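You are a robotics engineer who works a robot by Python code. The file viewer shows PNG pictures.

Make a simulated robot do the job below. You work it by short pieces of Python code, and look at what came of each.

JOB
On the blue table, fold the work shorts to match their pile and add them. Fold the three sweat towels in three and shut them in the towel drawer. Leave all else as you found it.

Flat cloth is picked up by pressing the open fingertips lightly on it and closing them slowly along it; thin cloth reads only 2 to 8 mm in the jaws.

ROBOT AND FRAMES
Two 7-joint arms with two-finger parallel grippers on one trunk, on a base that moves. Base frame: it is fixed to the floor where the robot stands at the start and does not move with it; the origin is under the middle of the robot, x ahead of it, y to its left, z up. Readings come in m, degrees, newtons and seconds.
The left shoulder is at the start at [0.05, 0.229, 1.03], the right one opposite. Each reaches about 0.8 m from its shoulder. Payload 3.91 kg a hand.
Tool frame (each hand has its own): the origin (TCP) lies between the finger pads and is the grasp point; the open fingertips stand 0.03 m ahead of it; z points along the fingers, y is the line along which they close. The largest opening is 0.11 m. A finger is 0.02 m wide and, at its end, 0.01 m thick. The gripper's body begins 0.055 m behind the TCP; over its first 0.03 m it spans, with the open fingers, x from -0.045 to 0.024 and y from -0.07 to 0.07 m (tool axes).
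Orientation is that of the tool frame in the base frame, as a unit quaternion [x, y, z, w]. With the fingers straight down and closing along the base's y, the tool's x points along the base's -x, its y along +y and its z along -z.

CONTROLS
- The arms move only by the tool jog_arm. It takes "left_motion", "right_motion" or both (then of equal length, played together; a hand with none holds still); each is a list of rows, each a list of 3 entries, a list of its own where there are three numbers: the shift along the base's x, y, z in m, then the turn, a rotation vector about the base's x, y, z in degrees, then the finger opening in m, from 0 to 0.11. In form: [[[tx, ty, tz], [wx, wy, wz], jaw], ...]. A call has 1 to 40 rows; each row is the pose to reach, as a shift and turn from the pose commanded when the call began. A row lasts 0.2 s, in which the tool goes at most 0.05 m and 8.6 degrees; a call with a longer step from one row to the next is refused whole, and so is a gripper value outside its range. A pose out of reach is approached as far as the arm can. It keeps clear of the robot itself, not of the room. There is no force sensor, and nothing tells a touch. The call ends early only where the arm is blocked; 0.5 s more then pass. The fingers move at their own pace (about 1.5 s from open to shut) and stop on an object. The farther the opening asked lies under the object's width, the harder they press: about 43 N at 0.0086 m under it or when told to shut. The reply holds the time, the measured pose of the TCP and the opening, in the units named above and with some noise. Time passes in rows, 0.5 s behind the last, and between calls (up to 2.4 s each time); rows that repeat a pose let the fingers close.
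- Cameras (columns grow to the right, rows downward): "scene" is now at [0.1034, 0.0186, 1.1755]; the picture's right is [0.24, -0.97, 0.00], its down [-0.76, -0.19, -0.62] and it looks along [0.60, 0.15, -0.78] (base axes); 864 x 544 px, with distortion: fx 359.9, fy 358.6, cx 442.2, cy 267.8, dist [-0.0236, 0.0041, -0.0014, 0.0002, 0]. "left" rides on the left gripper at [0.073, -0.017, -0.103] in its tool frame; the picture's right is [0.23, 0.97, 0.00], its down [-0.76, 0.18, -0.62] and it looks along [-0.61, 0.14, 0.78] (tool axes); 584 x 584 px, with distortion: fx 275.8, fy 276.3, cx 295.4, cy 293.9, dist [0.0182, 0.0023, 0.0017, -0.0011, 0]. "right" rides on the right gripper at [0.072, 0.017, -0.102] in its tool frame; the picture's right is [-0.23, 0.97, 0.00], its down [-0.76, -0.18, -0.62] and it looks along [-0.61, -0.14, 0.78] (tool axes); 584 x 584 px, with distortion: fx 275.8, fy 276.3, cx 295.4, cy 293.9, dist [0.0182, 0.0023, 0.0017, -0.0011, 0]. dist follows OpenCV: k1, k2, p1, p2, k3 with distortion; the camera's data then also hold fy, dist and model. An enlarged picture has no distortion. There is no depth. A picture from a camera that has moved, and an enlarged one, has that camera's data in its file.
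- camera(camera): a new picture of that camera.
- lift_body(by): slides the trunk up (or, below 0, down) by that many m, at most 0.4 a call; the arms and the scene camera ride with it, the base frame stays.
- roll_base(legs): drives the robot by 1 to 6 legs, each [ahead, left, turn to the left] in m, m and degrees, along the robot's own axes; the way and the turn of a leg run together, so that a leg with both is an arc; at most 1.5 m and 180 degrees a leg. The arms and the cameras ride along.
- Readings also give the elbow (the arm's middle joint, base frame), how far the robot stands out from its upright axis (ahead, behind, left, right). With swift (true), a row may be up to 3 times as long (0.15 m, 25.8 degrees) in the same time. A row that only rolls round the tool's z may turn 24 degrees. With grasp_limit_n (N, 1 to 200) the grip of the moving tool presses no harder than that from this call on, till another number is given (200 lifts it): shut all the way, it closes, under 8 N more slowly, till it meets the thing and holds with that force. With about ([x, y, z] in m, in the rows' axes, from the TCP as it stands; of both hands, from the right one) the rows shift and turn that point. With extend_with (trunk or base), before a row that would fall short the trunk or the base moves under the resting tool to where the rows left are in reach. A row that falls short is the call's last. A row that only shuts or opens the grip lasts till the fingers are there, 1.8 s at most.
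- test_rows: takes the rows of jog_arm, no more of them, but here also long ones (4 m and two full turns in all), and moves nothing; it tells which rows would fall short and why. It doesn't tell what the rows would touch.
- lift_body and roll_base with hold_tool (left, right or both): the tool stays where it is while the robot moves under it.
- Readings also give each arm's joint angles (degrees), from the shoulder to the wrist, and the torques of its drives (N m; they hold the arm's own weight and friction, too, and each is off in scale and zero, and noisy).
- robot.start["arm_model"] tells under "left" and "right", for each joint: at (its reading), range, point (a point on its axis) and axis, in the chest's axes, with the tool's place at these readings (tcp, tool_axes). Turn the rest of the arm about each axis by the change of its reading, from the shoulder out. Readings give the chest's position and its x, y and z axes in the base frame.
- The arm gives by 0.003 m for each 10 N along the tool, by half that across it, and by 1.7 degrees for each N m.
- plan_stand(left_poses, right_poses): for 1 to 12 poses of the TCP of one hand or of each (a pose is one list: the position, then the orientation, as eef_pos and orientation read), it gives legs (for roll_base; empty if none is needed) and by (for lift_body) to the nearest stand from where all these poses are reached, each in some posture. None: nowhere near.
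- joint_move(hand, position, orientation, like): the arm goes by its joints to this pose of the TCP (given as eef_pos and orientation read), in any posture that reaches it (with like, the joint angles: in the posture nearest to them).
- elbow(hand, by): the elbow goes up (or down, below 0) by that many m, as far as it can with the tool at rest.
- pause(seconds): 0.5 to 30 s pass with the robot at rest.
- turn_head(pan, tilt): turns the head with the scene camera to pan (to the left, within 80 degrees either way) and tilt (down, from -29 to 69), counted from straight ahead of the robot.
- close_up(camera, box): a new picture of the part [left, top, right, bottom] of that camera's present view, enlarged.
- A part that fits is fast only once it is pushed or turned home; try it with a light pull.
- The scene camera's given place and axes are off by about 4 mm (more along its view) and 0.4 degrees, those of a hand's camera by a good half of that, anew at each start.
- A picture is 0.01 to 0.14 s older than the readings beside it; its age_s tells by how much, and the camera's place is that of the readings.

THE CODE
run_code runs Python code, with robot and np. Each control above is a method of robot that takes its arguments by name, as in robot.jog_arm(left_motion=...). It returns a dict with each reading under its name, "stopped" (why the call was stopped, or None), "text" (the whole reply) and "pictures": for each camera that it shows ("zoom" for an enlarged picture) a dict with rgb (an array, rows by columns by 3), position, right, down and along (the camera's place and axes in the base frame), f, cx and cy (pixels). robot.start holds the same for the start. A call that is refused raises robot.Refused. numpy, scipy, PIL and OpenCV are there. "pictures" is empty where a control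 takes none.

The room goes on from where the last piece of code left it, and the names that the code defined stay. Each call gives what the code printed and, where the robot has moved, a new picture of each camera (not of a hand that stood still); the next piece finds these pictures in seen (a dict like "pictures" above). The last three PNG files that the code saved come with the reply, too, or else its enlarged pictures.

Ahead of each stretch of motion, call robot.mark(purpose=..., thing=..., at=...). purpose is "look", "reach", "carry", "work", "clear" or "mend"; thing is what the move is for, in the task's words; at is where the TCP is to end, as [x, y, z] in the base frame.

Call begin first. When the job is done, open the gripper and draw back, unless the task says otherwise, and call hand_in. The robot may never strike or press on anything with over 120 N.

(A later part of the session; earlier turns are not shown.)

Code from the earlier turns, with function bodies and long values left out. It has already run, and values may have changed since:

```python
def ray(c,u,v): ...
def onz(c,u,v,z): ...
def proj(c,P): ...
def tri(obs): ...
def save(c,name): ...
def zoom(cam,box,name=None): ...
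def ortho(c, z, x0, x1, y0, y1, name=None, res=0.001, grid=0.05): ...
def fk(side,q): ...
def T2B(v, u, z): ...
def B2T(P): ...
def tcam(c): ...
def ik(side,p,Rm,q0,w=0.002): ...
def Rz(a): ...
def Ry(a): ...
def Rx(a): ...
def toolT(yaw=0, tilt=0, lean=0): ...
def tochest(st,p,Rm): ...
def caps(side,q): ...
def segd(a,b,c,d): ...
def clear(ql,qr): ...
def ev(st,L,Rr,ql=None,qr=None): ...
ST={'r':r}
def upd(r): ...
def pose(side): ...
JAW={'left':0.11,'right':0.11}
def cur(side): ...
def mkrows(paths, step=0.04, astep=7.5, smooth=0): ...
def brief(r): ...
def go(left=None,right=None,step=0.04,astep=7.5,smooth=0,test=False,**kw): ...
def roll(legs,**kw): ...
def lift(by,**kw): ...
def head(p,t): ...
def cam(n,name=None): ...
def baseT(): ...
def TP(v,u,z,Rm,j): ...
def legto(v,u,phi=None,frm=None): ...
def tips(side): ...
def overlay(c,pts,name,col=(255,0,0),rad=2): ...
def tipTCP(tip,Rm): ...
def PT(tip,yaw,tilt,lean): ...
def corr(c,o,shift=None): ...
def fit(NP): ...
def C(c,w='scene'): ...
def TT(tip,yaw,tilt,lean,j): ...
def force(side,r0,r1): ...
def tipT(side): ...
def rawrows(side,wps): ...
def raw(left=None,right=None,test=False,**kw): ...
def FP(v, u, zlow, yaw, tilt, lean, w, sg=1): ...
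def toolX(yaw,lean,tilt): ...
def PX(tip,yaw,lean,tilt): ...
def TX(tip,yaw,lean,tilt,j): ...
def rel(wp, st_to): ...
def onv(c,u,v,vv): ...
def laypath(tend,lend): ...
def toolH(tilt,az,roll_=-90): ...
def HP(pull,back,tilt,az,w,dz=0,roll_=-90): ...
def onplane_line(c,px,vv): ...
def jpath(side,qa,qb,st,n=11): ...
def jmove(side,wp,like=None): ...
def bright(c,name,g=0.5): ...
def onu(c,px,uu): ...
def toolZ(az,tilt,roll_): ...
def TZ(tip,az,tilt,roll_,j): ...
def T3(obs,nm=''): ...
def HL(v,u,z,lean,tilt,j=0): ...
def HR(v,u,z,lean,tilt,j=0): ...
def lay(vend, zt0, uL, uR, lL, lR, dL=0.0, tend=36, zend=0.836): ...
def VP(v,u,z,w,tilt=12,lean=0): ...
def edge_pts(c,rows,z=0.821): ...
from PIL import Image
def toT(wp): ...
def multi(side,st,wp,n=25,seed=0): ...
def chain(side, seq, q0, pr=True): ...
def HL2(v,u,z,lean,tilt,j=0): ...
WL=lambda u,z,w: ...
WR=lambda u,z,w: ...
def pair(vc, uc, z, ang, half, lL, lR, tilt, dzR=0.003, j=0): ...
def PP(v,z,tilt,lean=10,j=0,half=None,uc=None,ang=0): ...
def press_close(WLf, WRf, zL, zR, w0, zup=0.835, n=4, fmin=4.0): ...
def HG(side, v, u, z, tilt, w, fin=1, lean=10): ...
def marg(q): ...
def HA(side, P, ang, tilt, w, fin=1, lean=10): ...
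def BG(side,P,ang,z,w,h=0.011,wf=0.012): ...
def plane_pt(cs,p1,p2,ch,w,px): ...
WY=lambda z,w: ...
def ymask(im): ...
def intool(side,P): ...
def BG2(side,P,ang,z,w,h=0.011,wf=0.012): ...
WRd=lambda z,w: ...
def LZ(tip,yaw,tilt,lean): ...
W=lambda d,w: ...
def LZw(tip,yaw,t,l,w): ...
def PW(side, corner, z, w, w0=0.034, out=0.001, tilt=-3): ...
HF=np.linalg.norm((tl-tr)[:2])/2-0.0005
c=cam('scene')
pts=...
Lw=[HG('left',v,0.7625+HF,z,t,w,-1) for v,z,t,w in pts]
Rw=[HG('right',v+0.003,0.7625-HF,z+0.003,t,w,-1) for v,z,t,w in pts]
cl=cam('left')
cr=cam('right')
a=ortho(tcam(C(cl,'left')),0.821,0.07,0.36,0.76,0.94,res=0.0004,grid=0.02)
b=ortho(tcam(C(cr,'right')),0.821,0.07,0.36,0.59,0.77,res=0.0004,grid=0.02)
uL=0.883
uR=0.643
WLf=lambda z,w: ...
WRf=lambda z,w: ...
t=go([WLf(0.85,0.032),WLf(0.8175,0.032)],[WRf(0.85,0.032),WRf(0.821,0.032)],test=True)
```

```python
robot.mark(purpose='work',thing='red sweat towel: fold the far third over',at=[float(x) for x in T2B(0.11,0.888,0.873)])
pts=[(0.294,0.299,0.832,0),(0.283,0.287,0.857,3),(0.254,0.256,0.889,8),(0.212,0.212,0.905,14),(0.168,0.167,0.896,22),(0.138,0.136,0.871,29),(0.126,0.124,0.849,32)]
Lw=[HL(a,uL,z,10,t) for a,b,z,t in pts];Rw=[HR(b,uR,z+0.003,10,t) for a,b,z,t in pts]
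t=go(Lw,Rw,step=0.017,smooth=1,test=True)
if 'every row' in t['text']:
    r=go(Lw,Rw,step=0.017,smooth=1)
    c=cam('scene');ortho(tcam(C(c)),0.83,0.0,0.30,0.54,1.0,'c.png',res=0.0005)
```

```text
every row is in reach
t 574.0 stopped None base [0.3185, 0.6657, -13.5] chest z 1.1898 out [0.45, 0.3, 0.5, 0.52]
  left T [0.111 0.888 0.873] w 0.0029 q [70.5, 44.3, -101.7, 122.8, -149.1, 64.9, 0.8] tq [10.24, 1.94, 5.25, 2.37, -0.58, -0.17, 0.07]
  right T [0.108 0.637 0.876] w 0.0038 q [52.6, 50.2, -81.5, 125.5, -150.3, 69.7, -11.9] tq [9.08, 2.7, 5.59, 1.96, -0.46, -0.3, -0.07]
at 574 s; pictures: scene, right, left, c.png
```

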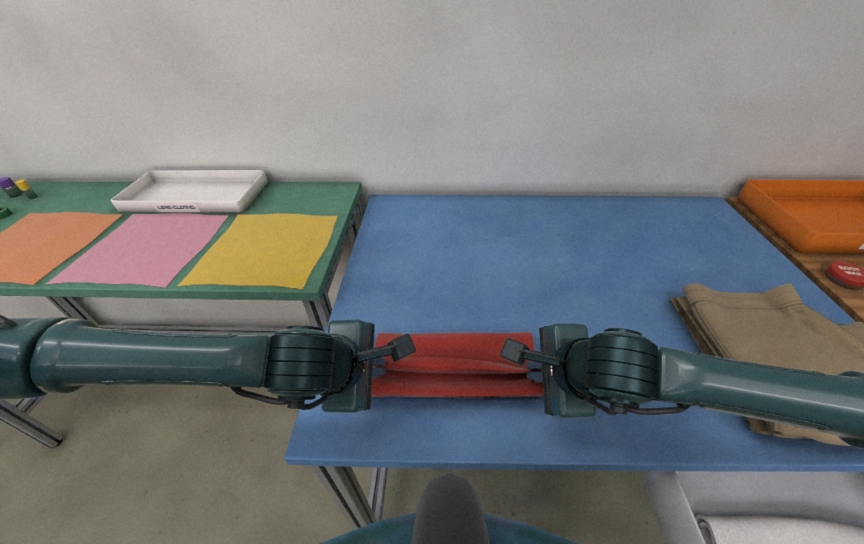

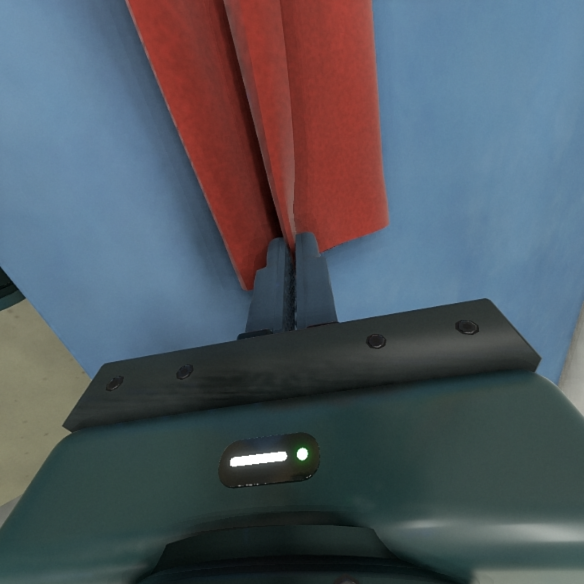

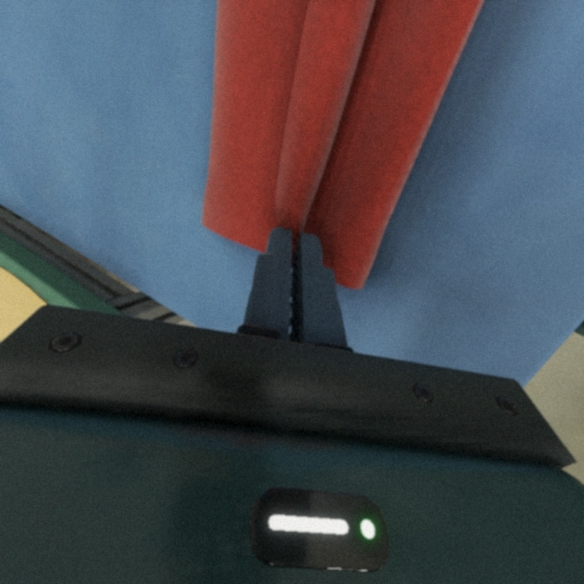

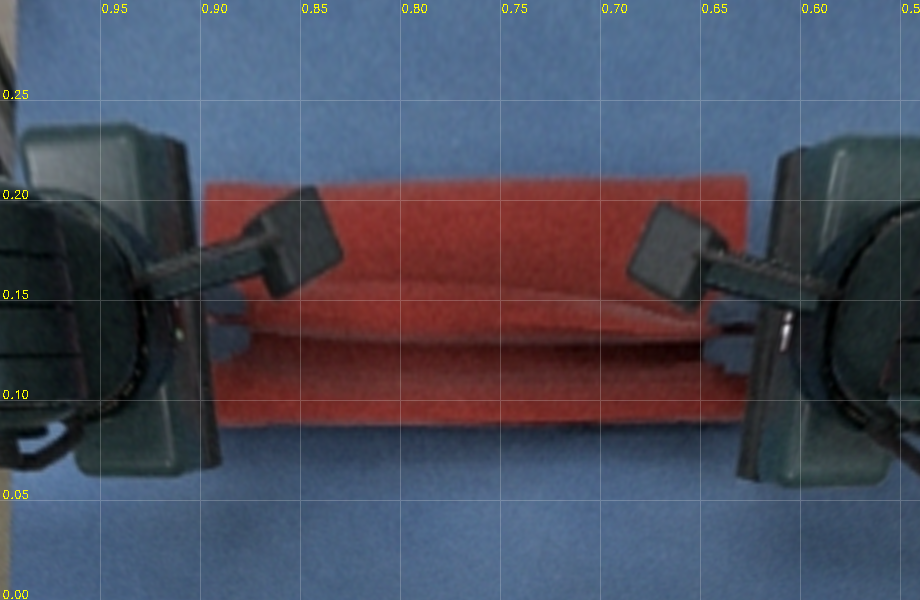

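```python
pts=[(-0.003,0.850,30,0.0),(-0.004,0.850,25,0.008),(-0.004,0.848,17,0.016),(-0.006,0.846,9,0.024),(-0.012,0.844,3,0.03),(-0.021,0.843,0,0.03),(-0.031,0.844,0,0.03),(-0.040,0.846,0,0.03),(-0.046,0.853,1,0.03),(-0.045,0.871,5,0.036),(-0.022,0.888,9,0.045),(0.0,0.89,10,0.05)]
Lw=[HG('left',0.128+v,uL,z,t,w) for v,z,t,w in pts];Rw=[HG('right',0.126+v,uR,z+0.003,t,w) for v,z,t,w in pts]
robot.mark(purpose='clear',thing='red sweat towel',at=[float(x) for x in Lw[-1][0]])
r=raw(Lw,Rw)
z=zoom('scene',[345,300,565,425],'a.png')
cl=cam('left');cr=cam('right')
a=ortho(tcam(C(cl,'left')),0.830,0.05,0.23,0.76,0.94,res=0.0003,grid=0.02)
b=ortho(tcam(C(cr,'right')),0.830,0.05,0.23,0.59,0.77,res=0.0003,grid=0.02)
Image.fromarray(np.hstack([a,b])).save('b.png')
```

```text
t 576.9 stopped None base [0.3185, 0.6657, -13.5] chest z 1.19 out [0.46, 0.3, 0.49, 0.51]
  left T [0.099 0.888 0.914] w 0.0504 q [81.8, 43.0, -98.5, 117.1, -109.1, 68.1, -14.0] tq [11.0, 0.88, 6.1, 1.2, -0.18, -0.29, 0.05]
  right T [0.096 0.638 0.917] w 0.0498 q [63.3, 47.7, -76.8, 119.7, -114.4, 80.2, -20.6] tq [9.7, 2.06, 5.98, 1.57, -0.19, -0.36, 0.03]
at 577 s; pictures: scene, right, left, a.png, b.png
```

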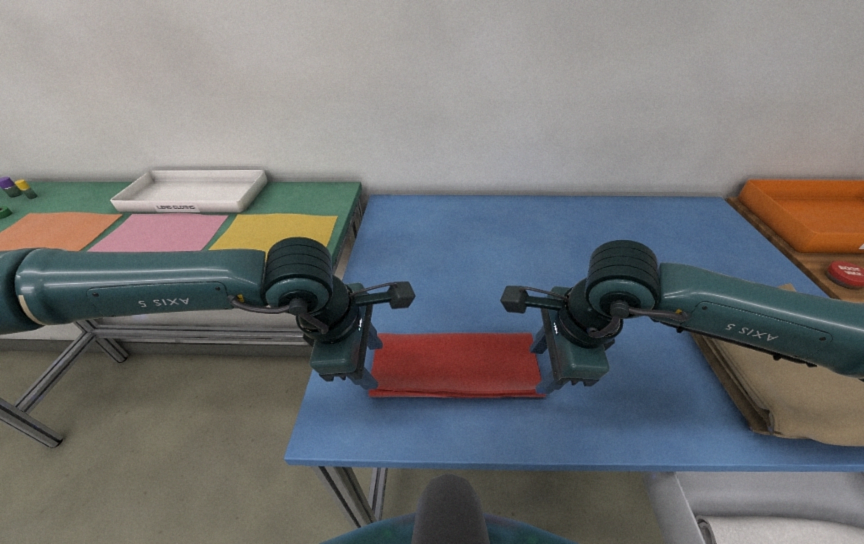

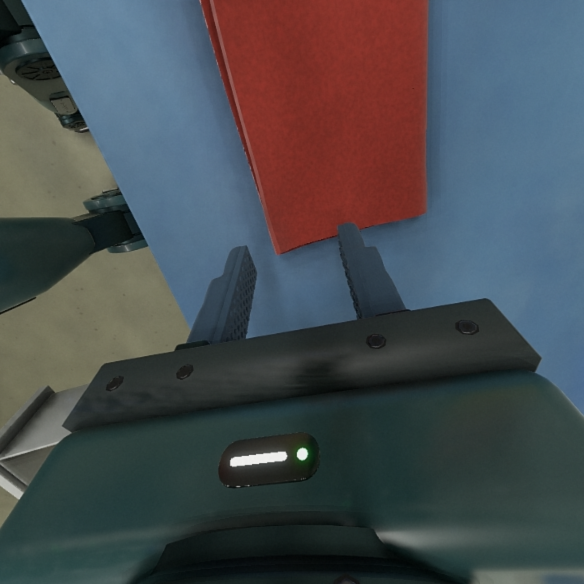

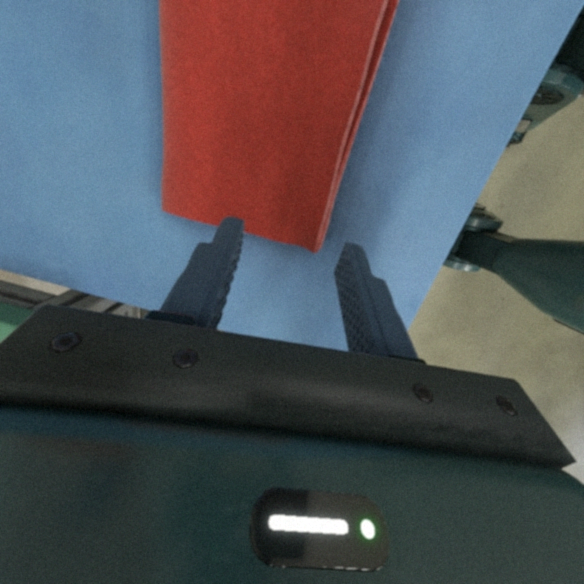

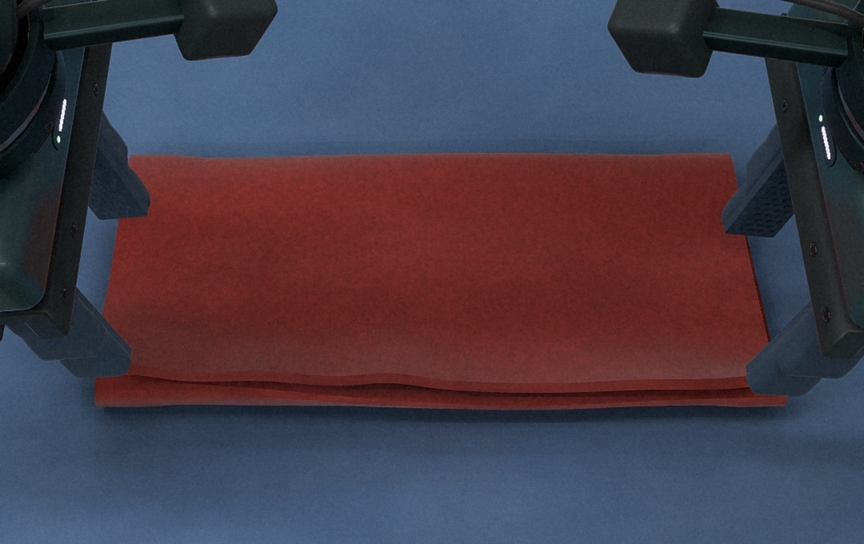

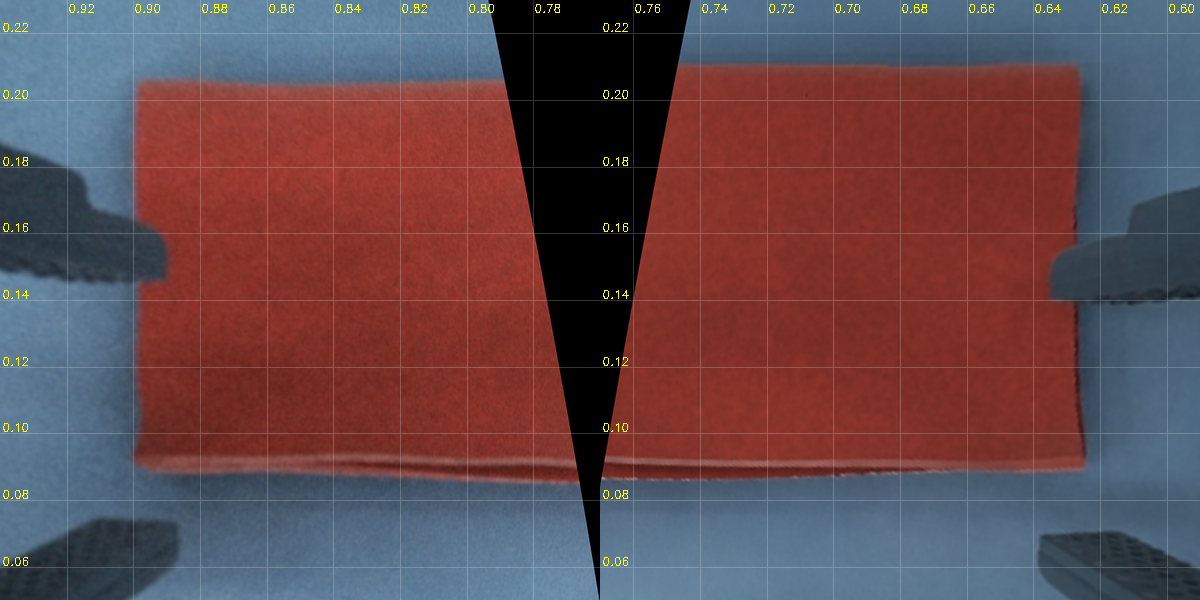

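```python
PL=(0.121,0.876);PR=(0.121,0.650);AN=0
robot.mark(purpose='reach',thing='folded red sweat towel',at=[float(x) for x in BG('left',PL,AN,0.8275,0.041)[0]])
r0=go([BG('left',PL,AN,0.862,0.041)],[BG('right',PR,AN,0.866,0.041)],step=0.02)
r1=go([BG('left',PL,AN,0.8272,0.041)],[BG('right',PR,AN,0.8312,0.041)],step=0.01)
fl,fr=force('left',r0,r1),force('right',r0,r1);print(fl,fr,tipT('left'),tipT('right'))
```

```text
t 577.8 stopped None base [0.3185, 0.6657, -13.5] chest z 1.1901 out [0.45, 0.3, 0.48, 0.51]
  left T [0.095 0.882 0.885] w 0.0409 q [78.0, 41.6, -100.5, 117.3, -117.4, 65.8, -9.8] tq [11.41, 1.05, 5.66, 1.37, -0.26, -0.15, 0.09]
  right T [0.095 0.645 0.889] w 0.0405 q [60.0, 46.8, -79.0, 119.6, -121.6, 76.9, -18.8] tq [9.75, 1.77, 5.8, 1.51, -0.15, -0.26, -0.02]
t 578.9 stopped None base [0.3185, 0.6658, -13.5] chest z 1.1905 out [0.45, 0.3, 0.48, 0.5]
  left T [0.095 0.881 0.854] w 0.0407 q [74.4, 40.5, -102.0, 114.3, -121.3, 63.0, -9.9] tq [8.92, 0.54, 3.28, 0.96, 0.07, -0.12, -0.01]
  right T [0.095 0.645 0.858] w 0.0405 q [56.8, 46.0, -80.9, 116.6, -125.6, 73.3, -19.5] tq [7.82, 1.13, 3.84, 1.24, 0.11, -0.19, -0.03]
[0.1 1.4 7.5] [ 0.3 -1.2  5.5] [0.101 0.876 0.826] [0.101 0.65  0.829]
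at 579 s; pictures: scene, right, left
```

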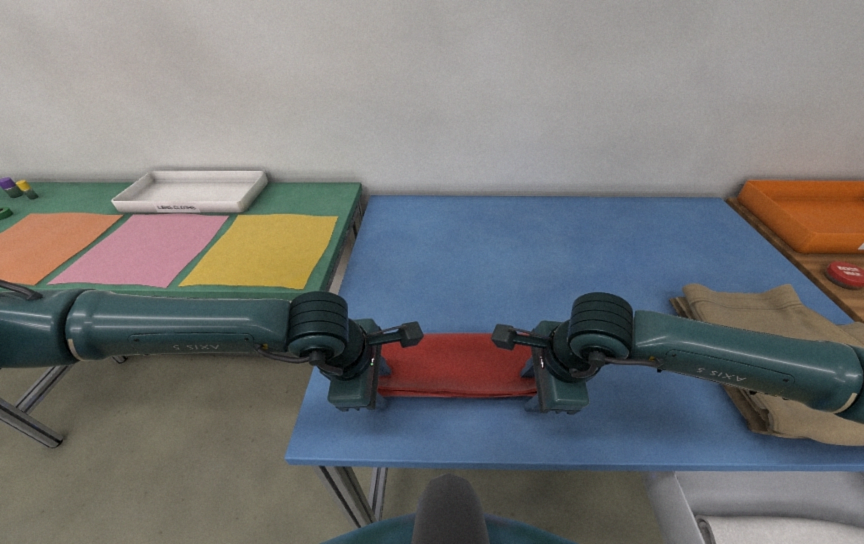

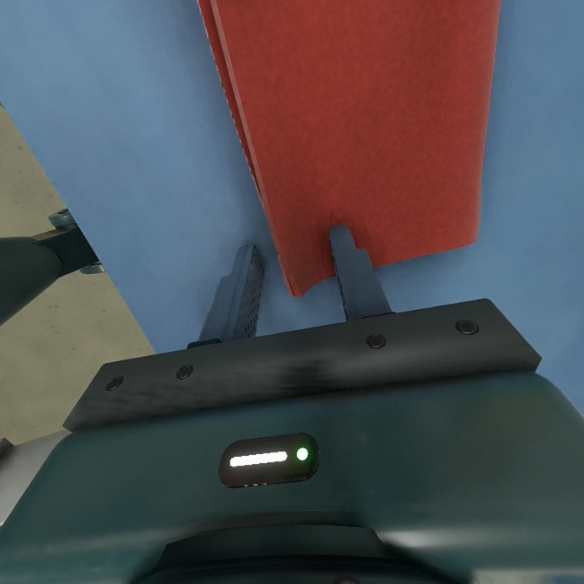

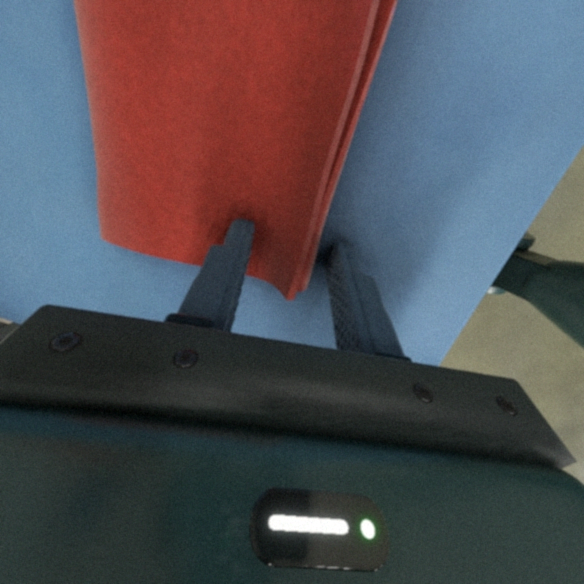

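```python
ws=[0.035,0.029,0.023,0.017,0.011,0.004,0,0]
r=raw([BG('left',PL,AN,0.8272,w) for w in ws],[BG('right',PR,AN,0.8312,w) for w in ws])
z1=zoom('left',[200,150,400,350]);z2=zoom('right',[190,150,390,350])
Image.fromarray(np.hstack([z1['rgb'],z2['rgb']])).save('a.png')
if min(r['left_grip_width'],r['right_grip_width'])>0.0055:
    HF=0.113;UC=0.763
    pp=[pair(0.119,UC,0.845,0,HF,10,10,26,0.004),pair(0.14,UC,0.885,0,HF,10,10,22,0.004),pair(0.17,UC+0.003,0.925,0,HF,10,10,18,0.004),pair(0.22,0.772,0.965,0.5,HF,10,10,15,0.004)]
    robot.mark(purpose='carry',thing='folded red sweat towel to the towel drawer',at=[float(x) for x in T2B(-0.135,0.385,0.755)])
    r=go([p[0] for p in pp],[p[1] for p in pp],step=[0.015,0.02,0.022,0.022],smooth=1)
    z=zoom('scene',[330,200,570,340],'b.png')
```

```text
t 586.0 stopped None base [0.3185, 0.6657, -13.5] chest z 1.1901 out [0.44, 0.3, 0.49, 0.51]
  left T [0.103 0.88  0.853] w 0.0071 q [70.7, 42.0, -103.1, 119.3, -142.8, 62.6, -0.6] tq [8.73, 2.62, 3.04, 0.74, 0.02, 0.43, 0.04]
  right T [0.103 0.645 0.858] w 0.008 q [53.1, 47.8, -82.6, 121.9, -144.9, 69.6, -13.1] tq [6.57, 2.35, 3.32, 0.85, 0.19, 0.04, 0.02]
t 588.5 stopped None base [0.3185, 0.6658, -13.5] chest z 1.1899 out [0.56, 0.3, 0.46, 0.47]
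  left T [0.212 0.891 0.992] w 0.0067 q [88.8, 36.6, -91.4, 97.1, -99.3, 71.7, -29.5] tq [13.85, 0.26, 6.52, -0.4, -0.18, -0.35, 0.04]
  right T [0.213 0.654 0.997] w 0.0071 q [74.0, 36.5, -70.8, 98.0, -108.8, 84.5, -33.7] tq [12.87, 1.34, 6.51, 0.73, -0.22, -0.28, 0.04]
at 589 s; pictures: scene, right, left, a.png, b.png
```

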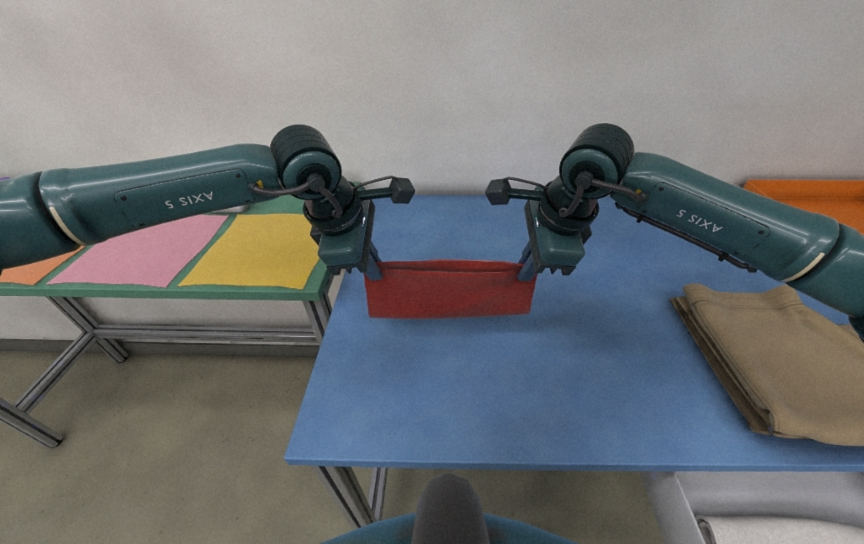

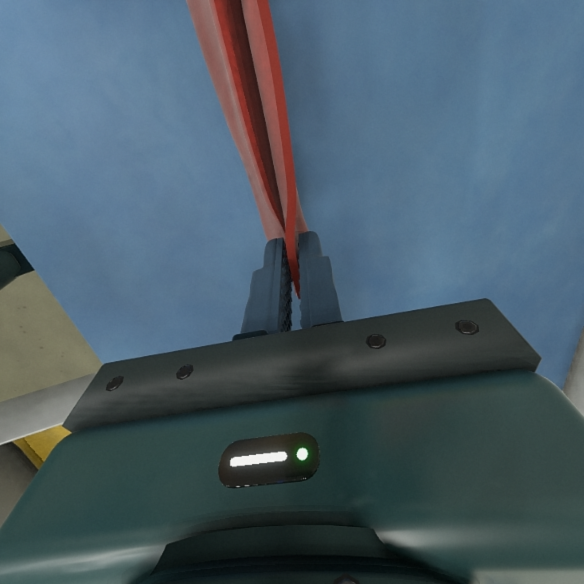

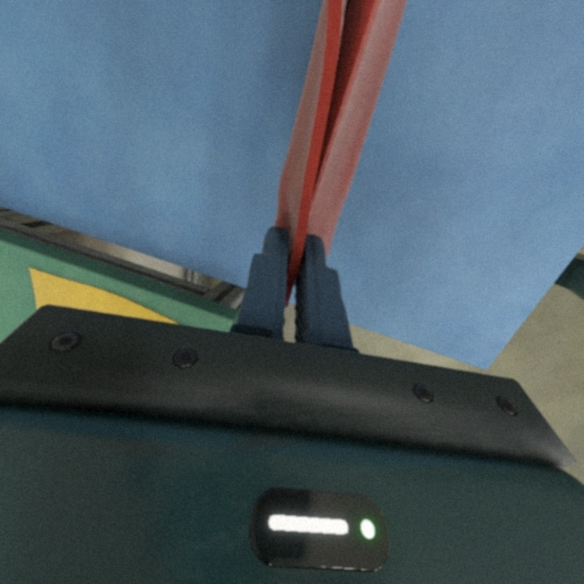

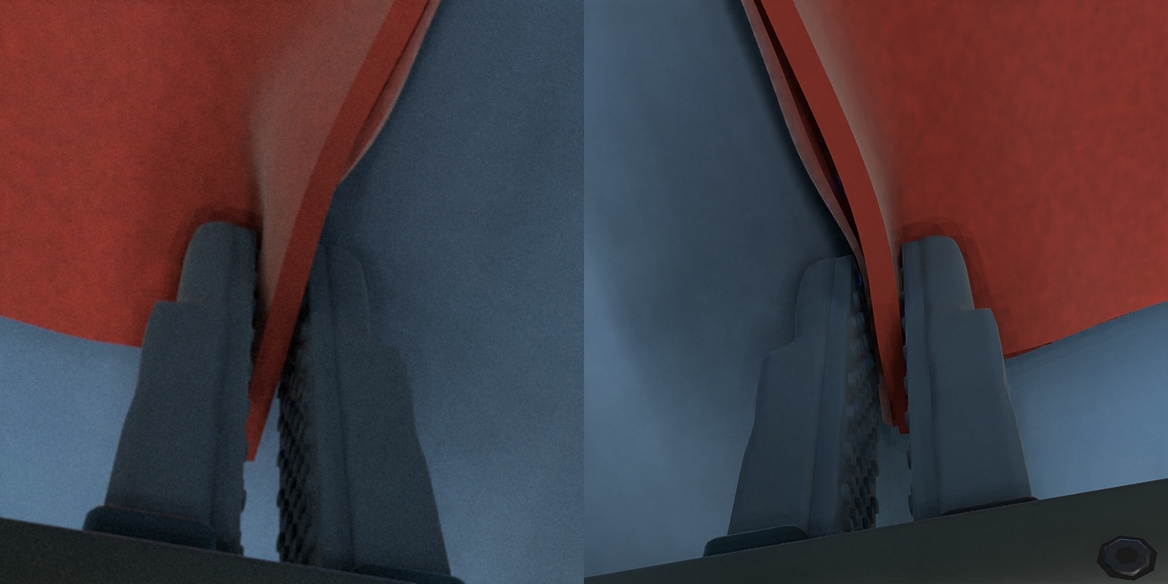

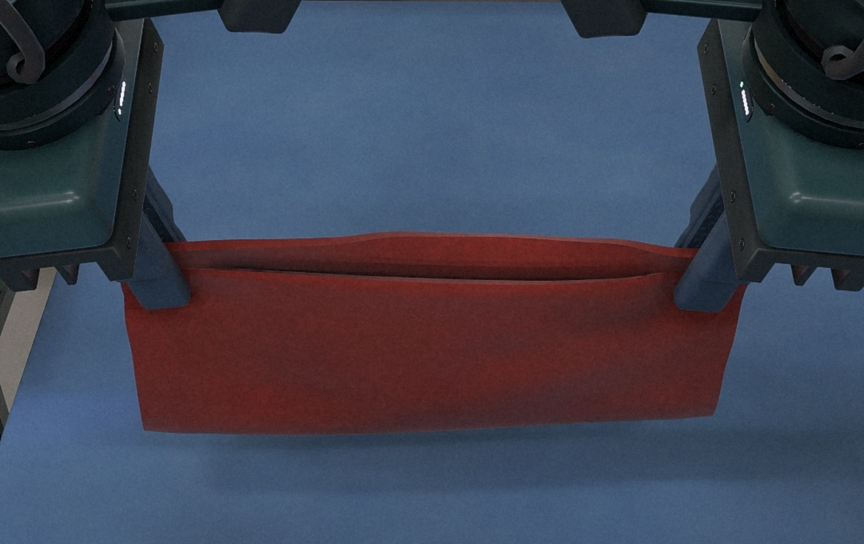

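```python
b1=(-0.655,0.70,0)
r=roll([legto(*b1),legto(-0.655,0.267,0,frm=b1)])
print(baseT(),tipT('left'),tipT('right'))
cl=cam('left');cr=cam('right');z=zoom('scene',[330,230,570,450],'a.png')
a=ortho(tcam(C(cl,'left')),0.710,-0.31,0.0,0.25,0.46,res=0.0004,grid=0.02)
b=ortho(tcam(C(cr,'right')),0.710,-0.31,0.0,0.07,0.28,res=0.0004,grid=0.02)
Image.fromarray(np.hstack([a,b])).save('b.png')
```

```text
t 597.1 stopped None base [-0.1386, 0.2576, -14.4] chest z 1.19 out [0.57, 0.3, 0.46, 0.47]
  left T [-0.132  0.375  0.992] w 0.0067 q [88.8, 36.5, -91.4, 97.0, -99.2, 71.8, -29.4] tq [13.69, 1.23, 6.53, -0.02, -0.11, -0.21, 0.04]
  right T [-0.134  0.138  0.997] w 0.0071 q [74.0, 36.4, -70.7, 97.6, -108.5, 84.6, -34.0] tq [13.5, 0.78, 6.54, 0.1, -0.14, -0.17, 0.03]
[-0.657  0.267 -0.4  ] [-0.124  0.369  0.964] [-0.126  0.143  0.968]
at 597 s; pictures: scene, right, left, a.png, b.png
```

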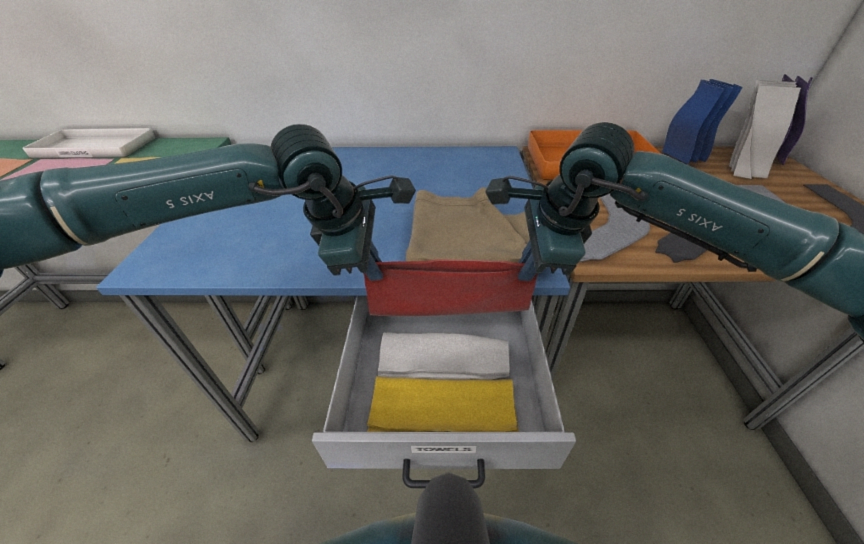

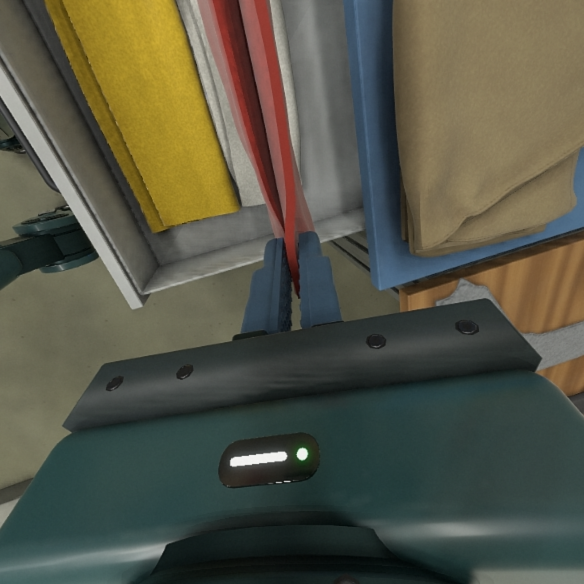

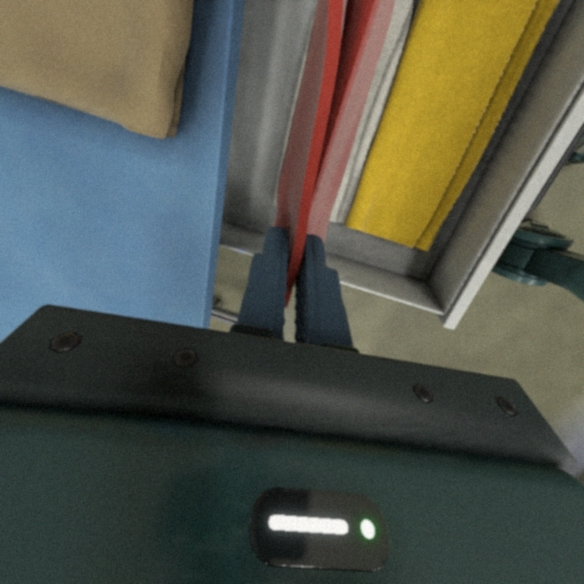

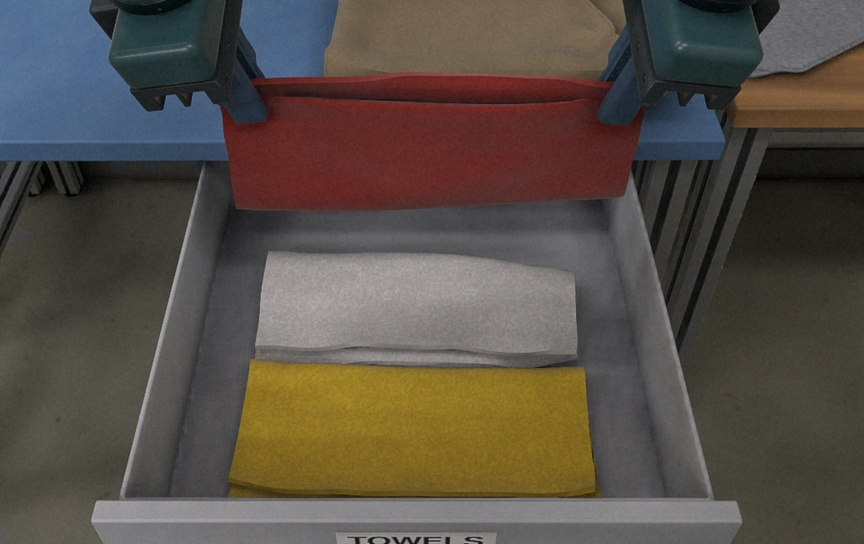

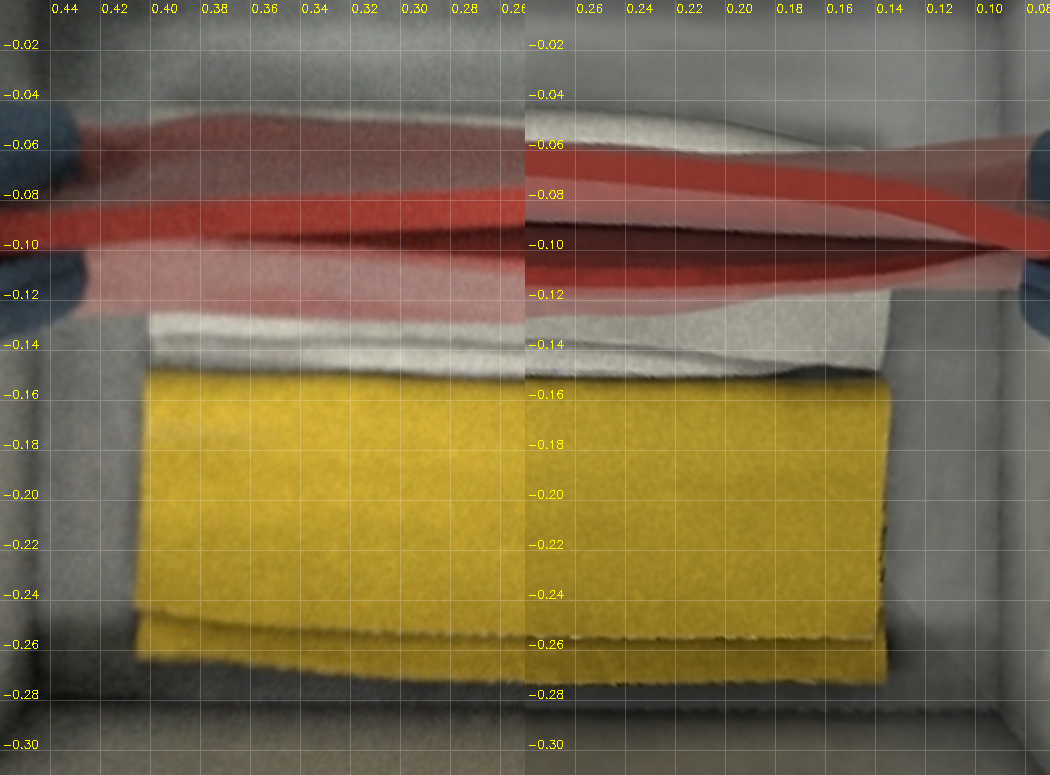

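```python
print(baseT(),tipT('left'),tipT('right'),ST['r']['left_grip_width'],ST['r']['right_grip_width'])
UD=0.267;HF=0.113
pts=[(-0.085,0.905,20,8),(-0.058,0.85,25,6),(-0.052,0.815,25,5),(-0.070,0.793,25,5),(-0.098,0.762,25,5),(-0.124,0.738,25,5),(-0.135,0.730,24,5)]
Lw=[HL(v,UD+HF,zz,l,t) for v,zz,t,l in pts];Rw=[HR(v,UD-HF,zz+0.004,l,t) for v,zz,t,l in pts]
sp=[0.028,0.024,0.016,0.014,0.016,0.016,0.01]
t=go(Lw,Rw,step=sp,smooth=1,test=True)
if 'every row' in t['text'] and min(ST['r']['left_grip_width'],ST['r']['right_grip_width'])>0.005:
    r=go(Lw,Rw,step=sp,smooth=1)
    print(tipT('left'),tipT('right'))
    z=zoom('scene',[320,270,570,450],'a.png')
```

```text
[-0.657  0.267 -0.4  ] [-0.124  0.369  0.964] [-0.126  0.143  0.968] 0.0067 0.0071
every row is in reach
t 600.8 stopped None base [-0.1386, 0.2577, -14.4] chest z 1.1902 out [0.54, 0.3, 0.44, 0.43]
  left T [-0.148  0.383  0.758] w 0.0067 q [65.4, 30.3, -104.0, 87.0, -137.1, 51.0, -12.4] tq [13.01, 1.25, 5.15, 1.03, -0.28, -0.16, -0.03]
  right T [-0.147  0.151  0.761] w 0.0071 q [52.4, 30.0, -84.6, 86.7, -142.8, 59.1, -23.8] tq [12.41, 0.65, 5.43, 1.45, -0.25, -0.16, -0.07]
[-0.136  0.38   0.73 ] [-0.135  0.154  0.734]
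at 601 s; pictures: scene, right, left, a.png
```

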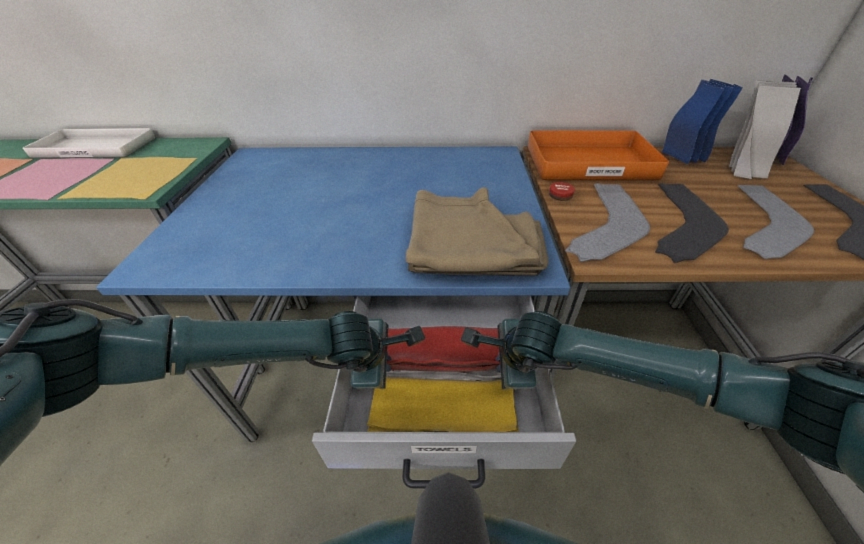

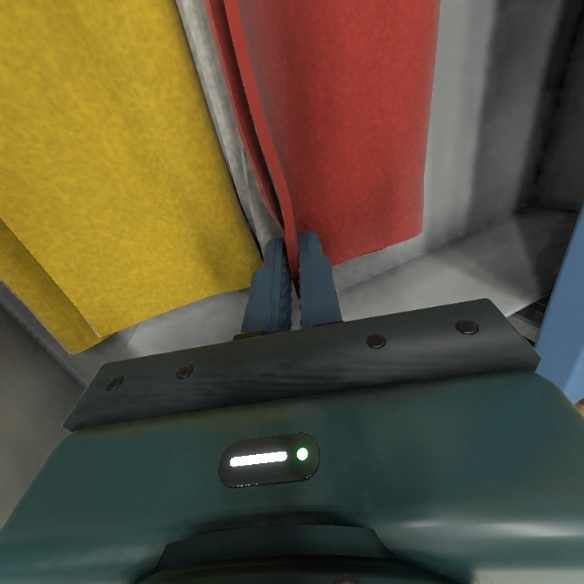

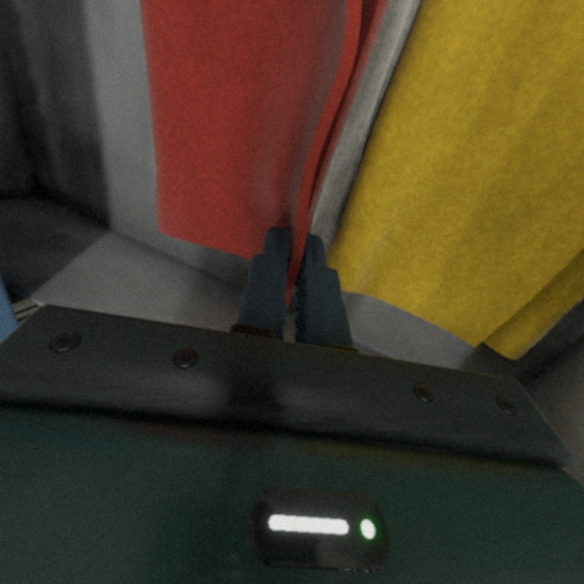

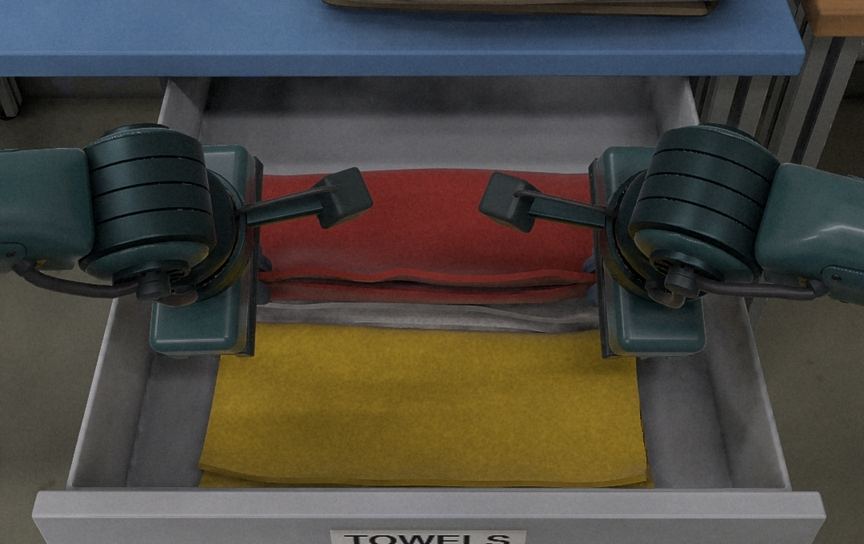

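```python
import inspect
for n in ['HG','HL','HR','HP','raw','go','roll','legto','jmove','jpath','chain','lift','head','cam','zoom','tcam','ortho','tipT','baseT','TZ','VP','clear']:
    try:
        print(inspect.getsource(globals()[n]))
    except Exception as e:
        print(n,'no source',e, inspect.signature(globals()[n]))
print(baseT(), tipT('left'), tipT('right'))
print(ST['r']['text'][:2500])
```

```text
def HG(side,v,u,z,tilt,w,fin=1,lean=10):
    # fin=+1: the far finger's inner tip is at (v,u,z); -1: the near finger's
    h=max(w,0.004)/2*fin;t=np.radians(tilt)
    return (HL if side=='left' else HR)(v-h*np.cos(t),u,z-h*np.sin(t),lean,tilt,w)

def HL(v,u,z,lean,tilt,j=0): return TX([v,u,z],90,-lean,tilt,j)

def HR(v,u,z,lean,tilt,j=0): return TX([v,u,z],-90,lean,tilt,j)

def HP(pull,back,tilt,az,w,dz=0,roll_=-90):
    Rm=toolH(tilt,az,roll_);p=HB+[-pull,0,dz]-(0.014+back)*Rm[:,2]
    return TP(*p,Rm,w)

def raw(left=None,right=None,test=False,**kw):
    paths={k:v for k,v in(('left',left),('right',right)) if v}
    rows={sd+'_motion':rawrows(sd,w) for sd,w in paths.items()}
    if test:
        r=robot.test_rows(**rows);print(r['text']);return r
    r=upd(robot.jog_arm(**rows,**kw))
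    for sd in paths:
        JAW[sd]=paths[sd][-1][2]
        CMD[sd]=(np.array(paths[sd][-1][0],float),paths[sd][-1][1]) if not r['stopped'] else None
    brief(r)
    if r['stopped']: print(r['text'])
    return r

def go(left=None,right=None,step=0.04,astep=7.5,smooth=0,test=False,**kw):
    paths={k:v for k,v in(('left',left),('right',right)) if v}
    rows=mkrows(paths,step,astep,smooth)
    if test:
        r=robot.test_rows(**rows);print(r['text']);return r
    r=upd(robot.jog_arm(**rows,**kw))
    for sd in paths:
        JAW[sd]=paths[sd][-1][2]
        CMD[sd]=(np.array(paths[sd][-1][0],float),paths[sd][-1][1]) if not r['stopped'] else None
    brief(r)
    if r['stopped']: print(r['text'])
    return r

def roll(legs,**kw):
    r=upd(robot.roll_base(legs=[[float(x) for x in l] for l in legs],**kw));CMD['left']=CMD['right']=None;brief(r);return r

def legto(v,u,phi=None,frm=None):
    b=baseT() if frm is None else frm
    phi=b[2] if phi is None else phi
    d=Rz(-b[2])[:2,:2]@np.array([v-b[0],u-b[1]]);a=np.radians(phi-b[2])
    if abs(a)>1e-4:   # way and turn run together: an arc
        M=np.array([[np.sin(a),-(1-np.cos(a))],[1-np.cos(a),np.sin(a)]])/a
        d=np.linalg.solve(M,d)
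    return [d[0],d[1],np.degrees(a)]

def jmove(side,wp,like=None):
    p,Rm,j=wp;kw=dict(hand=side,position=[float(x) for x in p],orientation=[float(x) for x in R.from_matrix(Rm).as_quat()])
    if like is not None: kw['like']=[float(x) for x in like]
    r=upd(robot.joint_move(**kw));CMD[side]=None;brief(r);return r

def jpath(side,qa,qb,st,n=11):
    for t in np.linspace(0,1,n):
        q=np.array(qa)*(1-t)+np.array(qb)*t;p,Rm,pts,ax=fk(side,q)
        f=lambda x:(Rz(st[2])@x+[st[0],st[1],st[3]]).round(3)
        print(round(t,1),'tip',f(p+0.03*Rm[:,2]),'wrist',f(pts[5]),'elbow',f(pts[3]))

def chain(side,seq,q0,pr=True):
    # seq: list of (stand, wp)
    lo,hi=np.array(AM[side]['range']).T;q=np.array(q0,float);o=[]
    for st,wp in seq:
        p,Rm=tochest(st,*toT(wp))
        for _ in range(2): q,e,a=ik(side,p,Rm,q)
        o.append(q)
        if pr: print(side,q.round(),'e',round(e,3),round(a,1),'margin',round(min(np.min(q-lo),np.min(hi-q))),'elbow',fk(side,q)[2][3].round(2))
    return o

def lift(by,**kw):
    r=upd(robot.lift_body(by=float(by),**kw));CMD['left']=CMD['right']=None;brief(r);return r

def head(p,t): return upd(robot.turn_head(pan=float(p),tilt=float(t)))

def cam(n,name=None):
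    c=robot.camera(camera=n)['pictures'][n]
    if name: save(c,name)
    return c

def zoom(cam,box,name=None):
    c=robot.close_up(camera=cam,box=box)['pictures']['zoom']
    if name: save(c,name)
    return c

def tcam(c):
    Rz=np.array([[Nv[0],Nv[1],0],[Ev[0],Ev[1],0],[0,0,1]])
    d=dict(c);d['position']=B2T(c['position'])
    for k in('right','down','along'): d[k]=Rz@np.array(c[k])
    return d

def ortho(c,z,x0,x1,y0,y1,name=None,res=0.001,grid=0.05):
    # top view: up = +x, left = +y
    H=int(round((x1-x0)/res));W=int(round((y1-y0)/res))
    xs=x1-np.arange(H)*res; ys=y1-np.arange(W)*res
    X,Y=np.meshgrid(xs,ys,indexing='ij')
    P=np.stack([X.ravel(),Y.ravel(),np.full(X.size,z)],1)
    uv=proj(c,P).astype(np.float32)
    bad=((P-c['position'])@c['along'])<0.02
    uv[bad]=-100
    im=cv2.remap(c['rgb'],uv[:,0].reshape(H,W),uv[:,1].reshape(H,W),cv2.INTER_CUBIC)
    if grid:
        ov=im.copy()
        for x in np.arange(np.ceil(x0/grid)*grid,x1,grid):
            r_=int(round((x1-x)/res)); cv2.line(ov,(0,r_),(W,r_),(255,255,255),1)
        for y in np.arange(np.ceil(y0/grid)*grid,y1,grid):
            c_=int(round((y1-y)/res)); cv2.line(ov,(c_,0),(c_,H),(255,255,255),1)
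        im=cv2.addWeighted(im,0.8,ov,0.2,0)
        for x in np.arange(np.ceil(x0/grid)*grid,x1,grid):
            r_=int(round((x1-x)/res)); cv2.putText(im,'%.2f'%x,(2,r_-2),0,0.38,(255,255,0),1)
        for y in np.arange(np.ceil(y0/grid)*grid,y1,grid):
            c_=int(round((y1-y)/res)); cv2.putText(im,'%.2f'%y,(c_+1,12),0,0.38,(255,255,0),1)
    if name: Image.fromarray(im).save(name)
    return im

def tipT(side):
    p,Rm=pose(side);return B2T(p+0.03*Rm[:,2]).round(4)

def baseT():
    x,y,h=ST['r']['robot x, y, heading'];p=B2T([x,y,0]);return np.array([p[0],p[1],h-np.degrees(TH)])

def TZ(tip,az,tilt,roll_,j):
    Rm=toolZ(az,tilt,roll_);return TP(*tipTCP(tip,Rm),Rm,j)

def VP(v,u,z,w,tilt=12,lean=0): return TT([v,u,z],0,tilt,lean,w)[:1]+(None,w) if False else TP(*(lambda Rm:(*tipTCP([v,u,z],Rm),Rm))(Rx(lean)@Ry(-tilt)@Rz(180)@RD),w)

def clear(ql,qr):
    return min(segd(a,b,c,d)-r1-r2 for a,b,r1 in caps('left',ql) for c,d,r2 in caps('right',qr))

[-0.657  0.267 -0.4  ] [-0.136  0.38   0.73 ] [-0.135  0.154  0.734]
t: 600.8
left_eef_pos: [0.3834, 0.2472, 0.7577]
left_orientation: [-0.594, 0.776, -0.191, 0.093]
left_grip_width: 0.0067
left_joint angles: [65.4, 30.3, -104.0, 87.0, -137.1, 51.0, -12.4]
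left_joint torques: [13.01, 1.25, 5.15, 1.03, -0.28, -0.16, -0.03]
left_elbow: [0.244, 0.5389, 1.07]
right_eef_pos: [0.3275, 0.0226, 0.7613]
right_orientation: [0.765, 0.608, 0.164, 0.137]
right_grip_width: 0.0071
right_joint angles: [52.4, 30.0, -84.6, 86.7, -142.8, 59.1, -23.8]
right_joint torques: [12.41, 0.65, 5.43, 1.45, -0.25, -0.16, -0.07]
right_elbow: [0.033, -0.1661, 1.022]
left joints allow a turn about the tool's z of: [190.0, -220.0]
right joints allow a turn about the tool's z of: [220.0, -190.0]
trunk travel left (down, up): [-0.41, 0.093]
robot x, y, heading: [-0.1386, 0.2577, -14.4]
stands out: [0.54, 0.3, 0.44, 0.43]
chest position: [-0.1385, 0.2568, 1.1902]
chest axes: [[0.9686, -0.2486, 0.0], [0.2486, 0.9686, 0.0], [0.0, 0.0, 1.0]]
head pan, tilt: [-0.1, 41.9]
at 601 s; pictures: none, as the robot has not moved
```

```python
cs=cam('scene','s.png');cl=cam('left','l.png');cr=cam('right','r.png')
print(JAW)
print(UD,HF)
```

```text
{'left': 0, 'right': 0}
0.267 0.113
at 601 s; pictures: s.png, l.png, r.png
```

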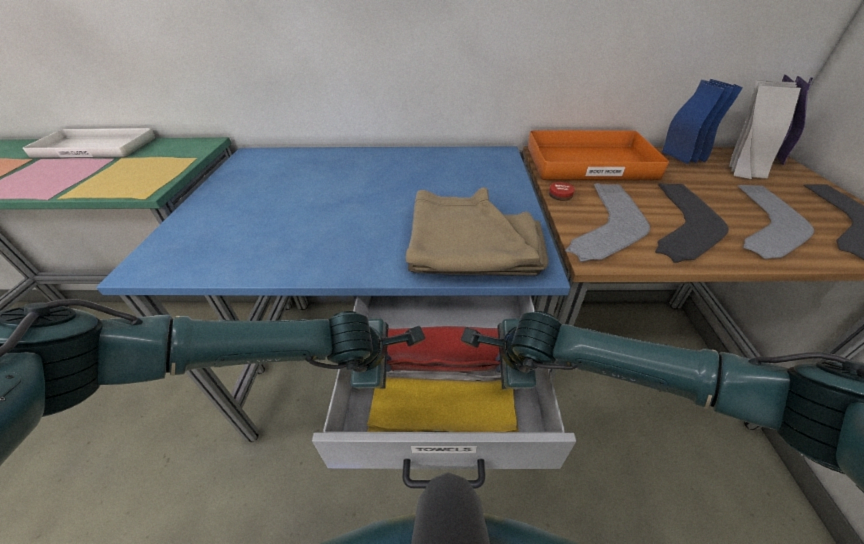

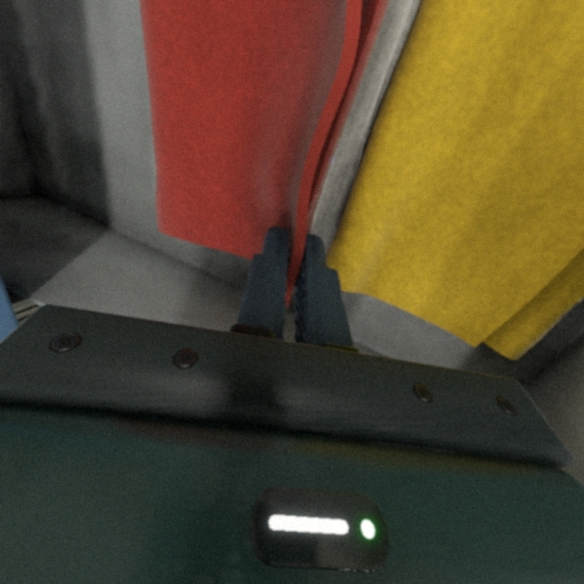

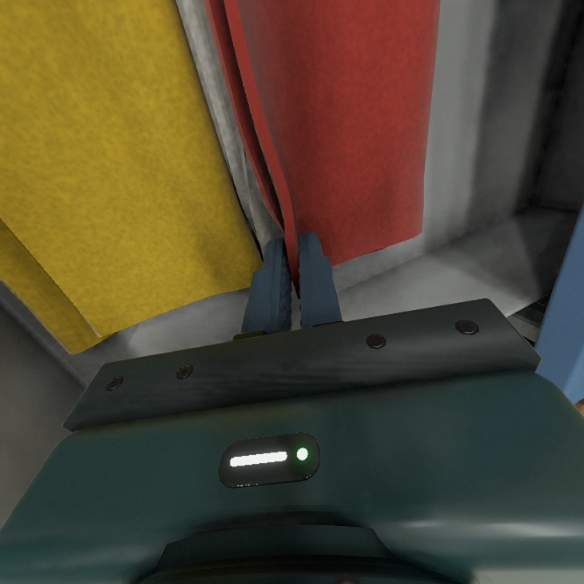

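```python
seq=[(0,0,21,0.016),(0,0,15,0.026),(-0.001,0.001,9,0.036),(-0.003,0.003,5,0.04),(-0.012,0.007,4,0.04),(-0.024,0.014,4,0.04),(-0.034,0.035,4,0.04),(-0.038,0.075,4,0.04),(-0.04,0.118,4,0.04),(-0.04,0.16,4,0.04)]
Lw=[HG('left',-0.132+dv,UD+HF,0.732+dz,t,w,1,lean=5) for dv,dz,t,w in seq]
Rw=[HG('right',-0.132+dv,UD-HF,0.736+dz,t,w,1,lean=5) for dv,dz,t,w in seq]
raw(Lw,Rw,test=True)
```

```text
every row is in reach
at 601 s; pictures: scene
```

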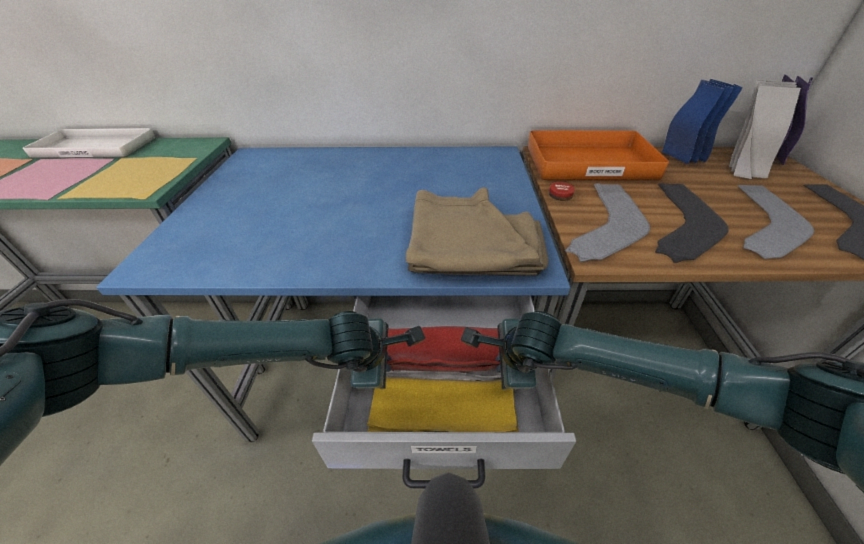

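```python
robot.mark(purpose='clear',thing='red sweat towel',at=[float(x) for x in Lw[-1][0]])
r=raw(Lw,Rw)
print(tipT('left'),tipT('right'))
```

```text
t 603.5 stopped None base [-0.1386, 0.2577, -14.4] chest z 1.1891 out [0.52, 0.3, 0.46, 0.46]
  left T [-0.195  0.383  0.921] w 0.0397 q [84.0, 36.8, -96.7, 101.8, -98.6, 74.8, -23.8] tq [13.36, 1.22, 6.15, 0.64, -0.01, -0.16, 0.0]
  right T [-0.194  0.15   0.924] w 0.0399 q [68.0, 34.4, -75.6, 100.9, -108.6, 88.5, -27.2] tq [12.46, 0.12, 6.17, 0.79, -0.07, -0.31, -0.07]
[-0.193  0.38   0.891] [-0.192  0.153  0.895]
at 603 s; pictures: scene, right, left
```

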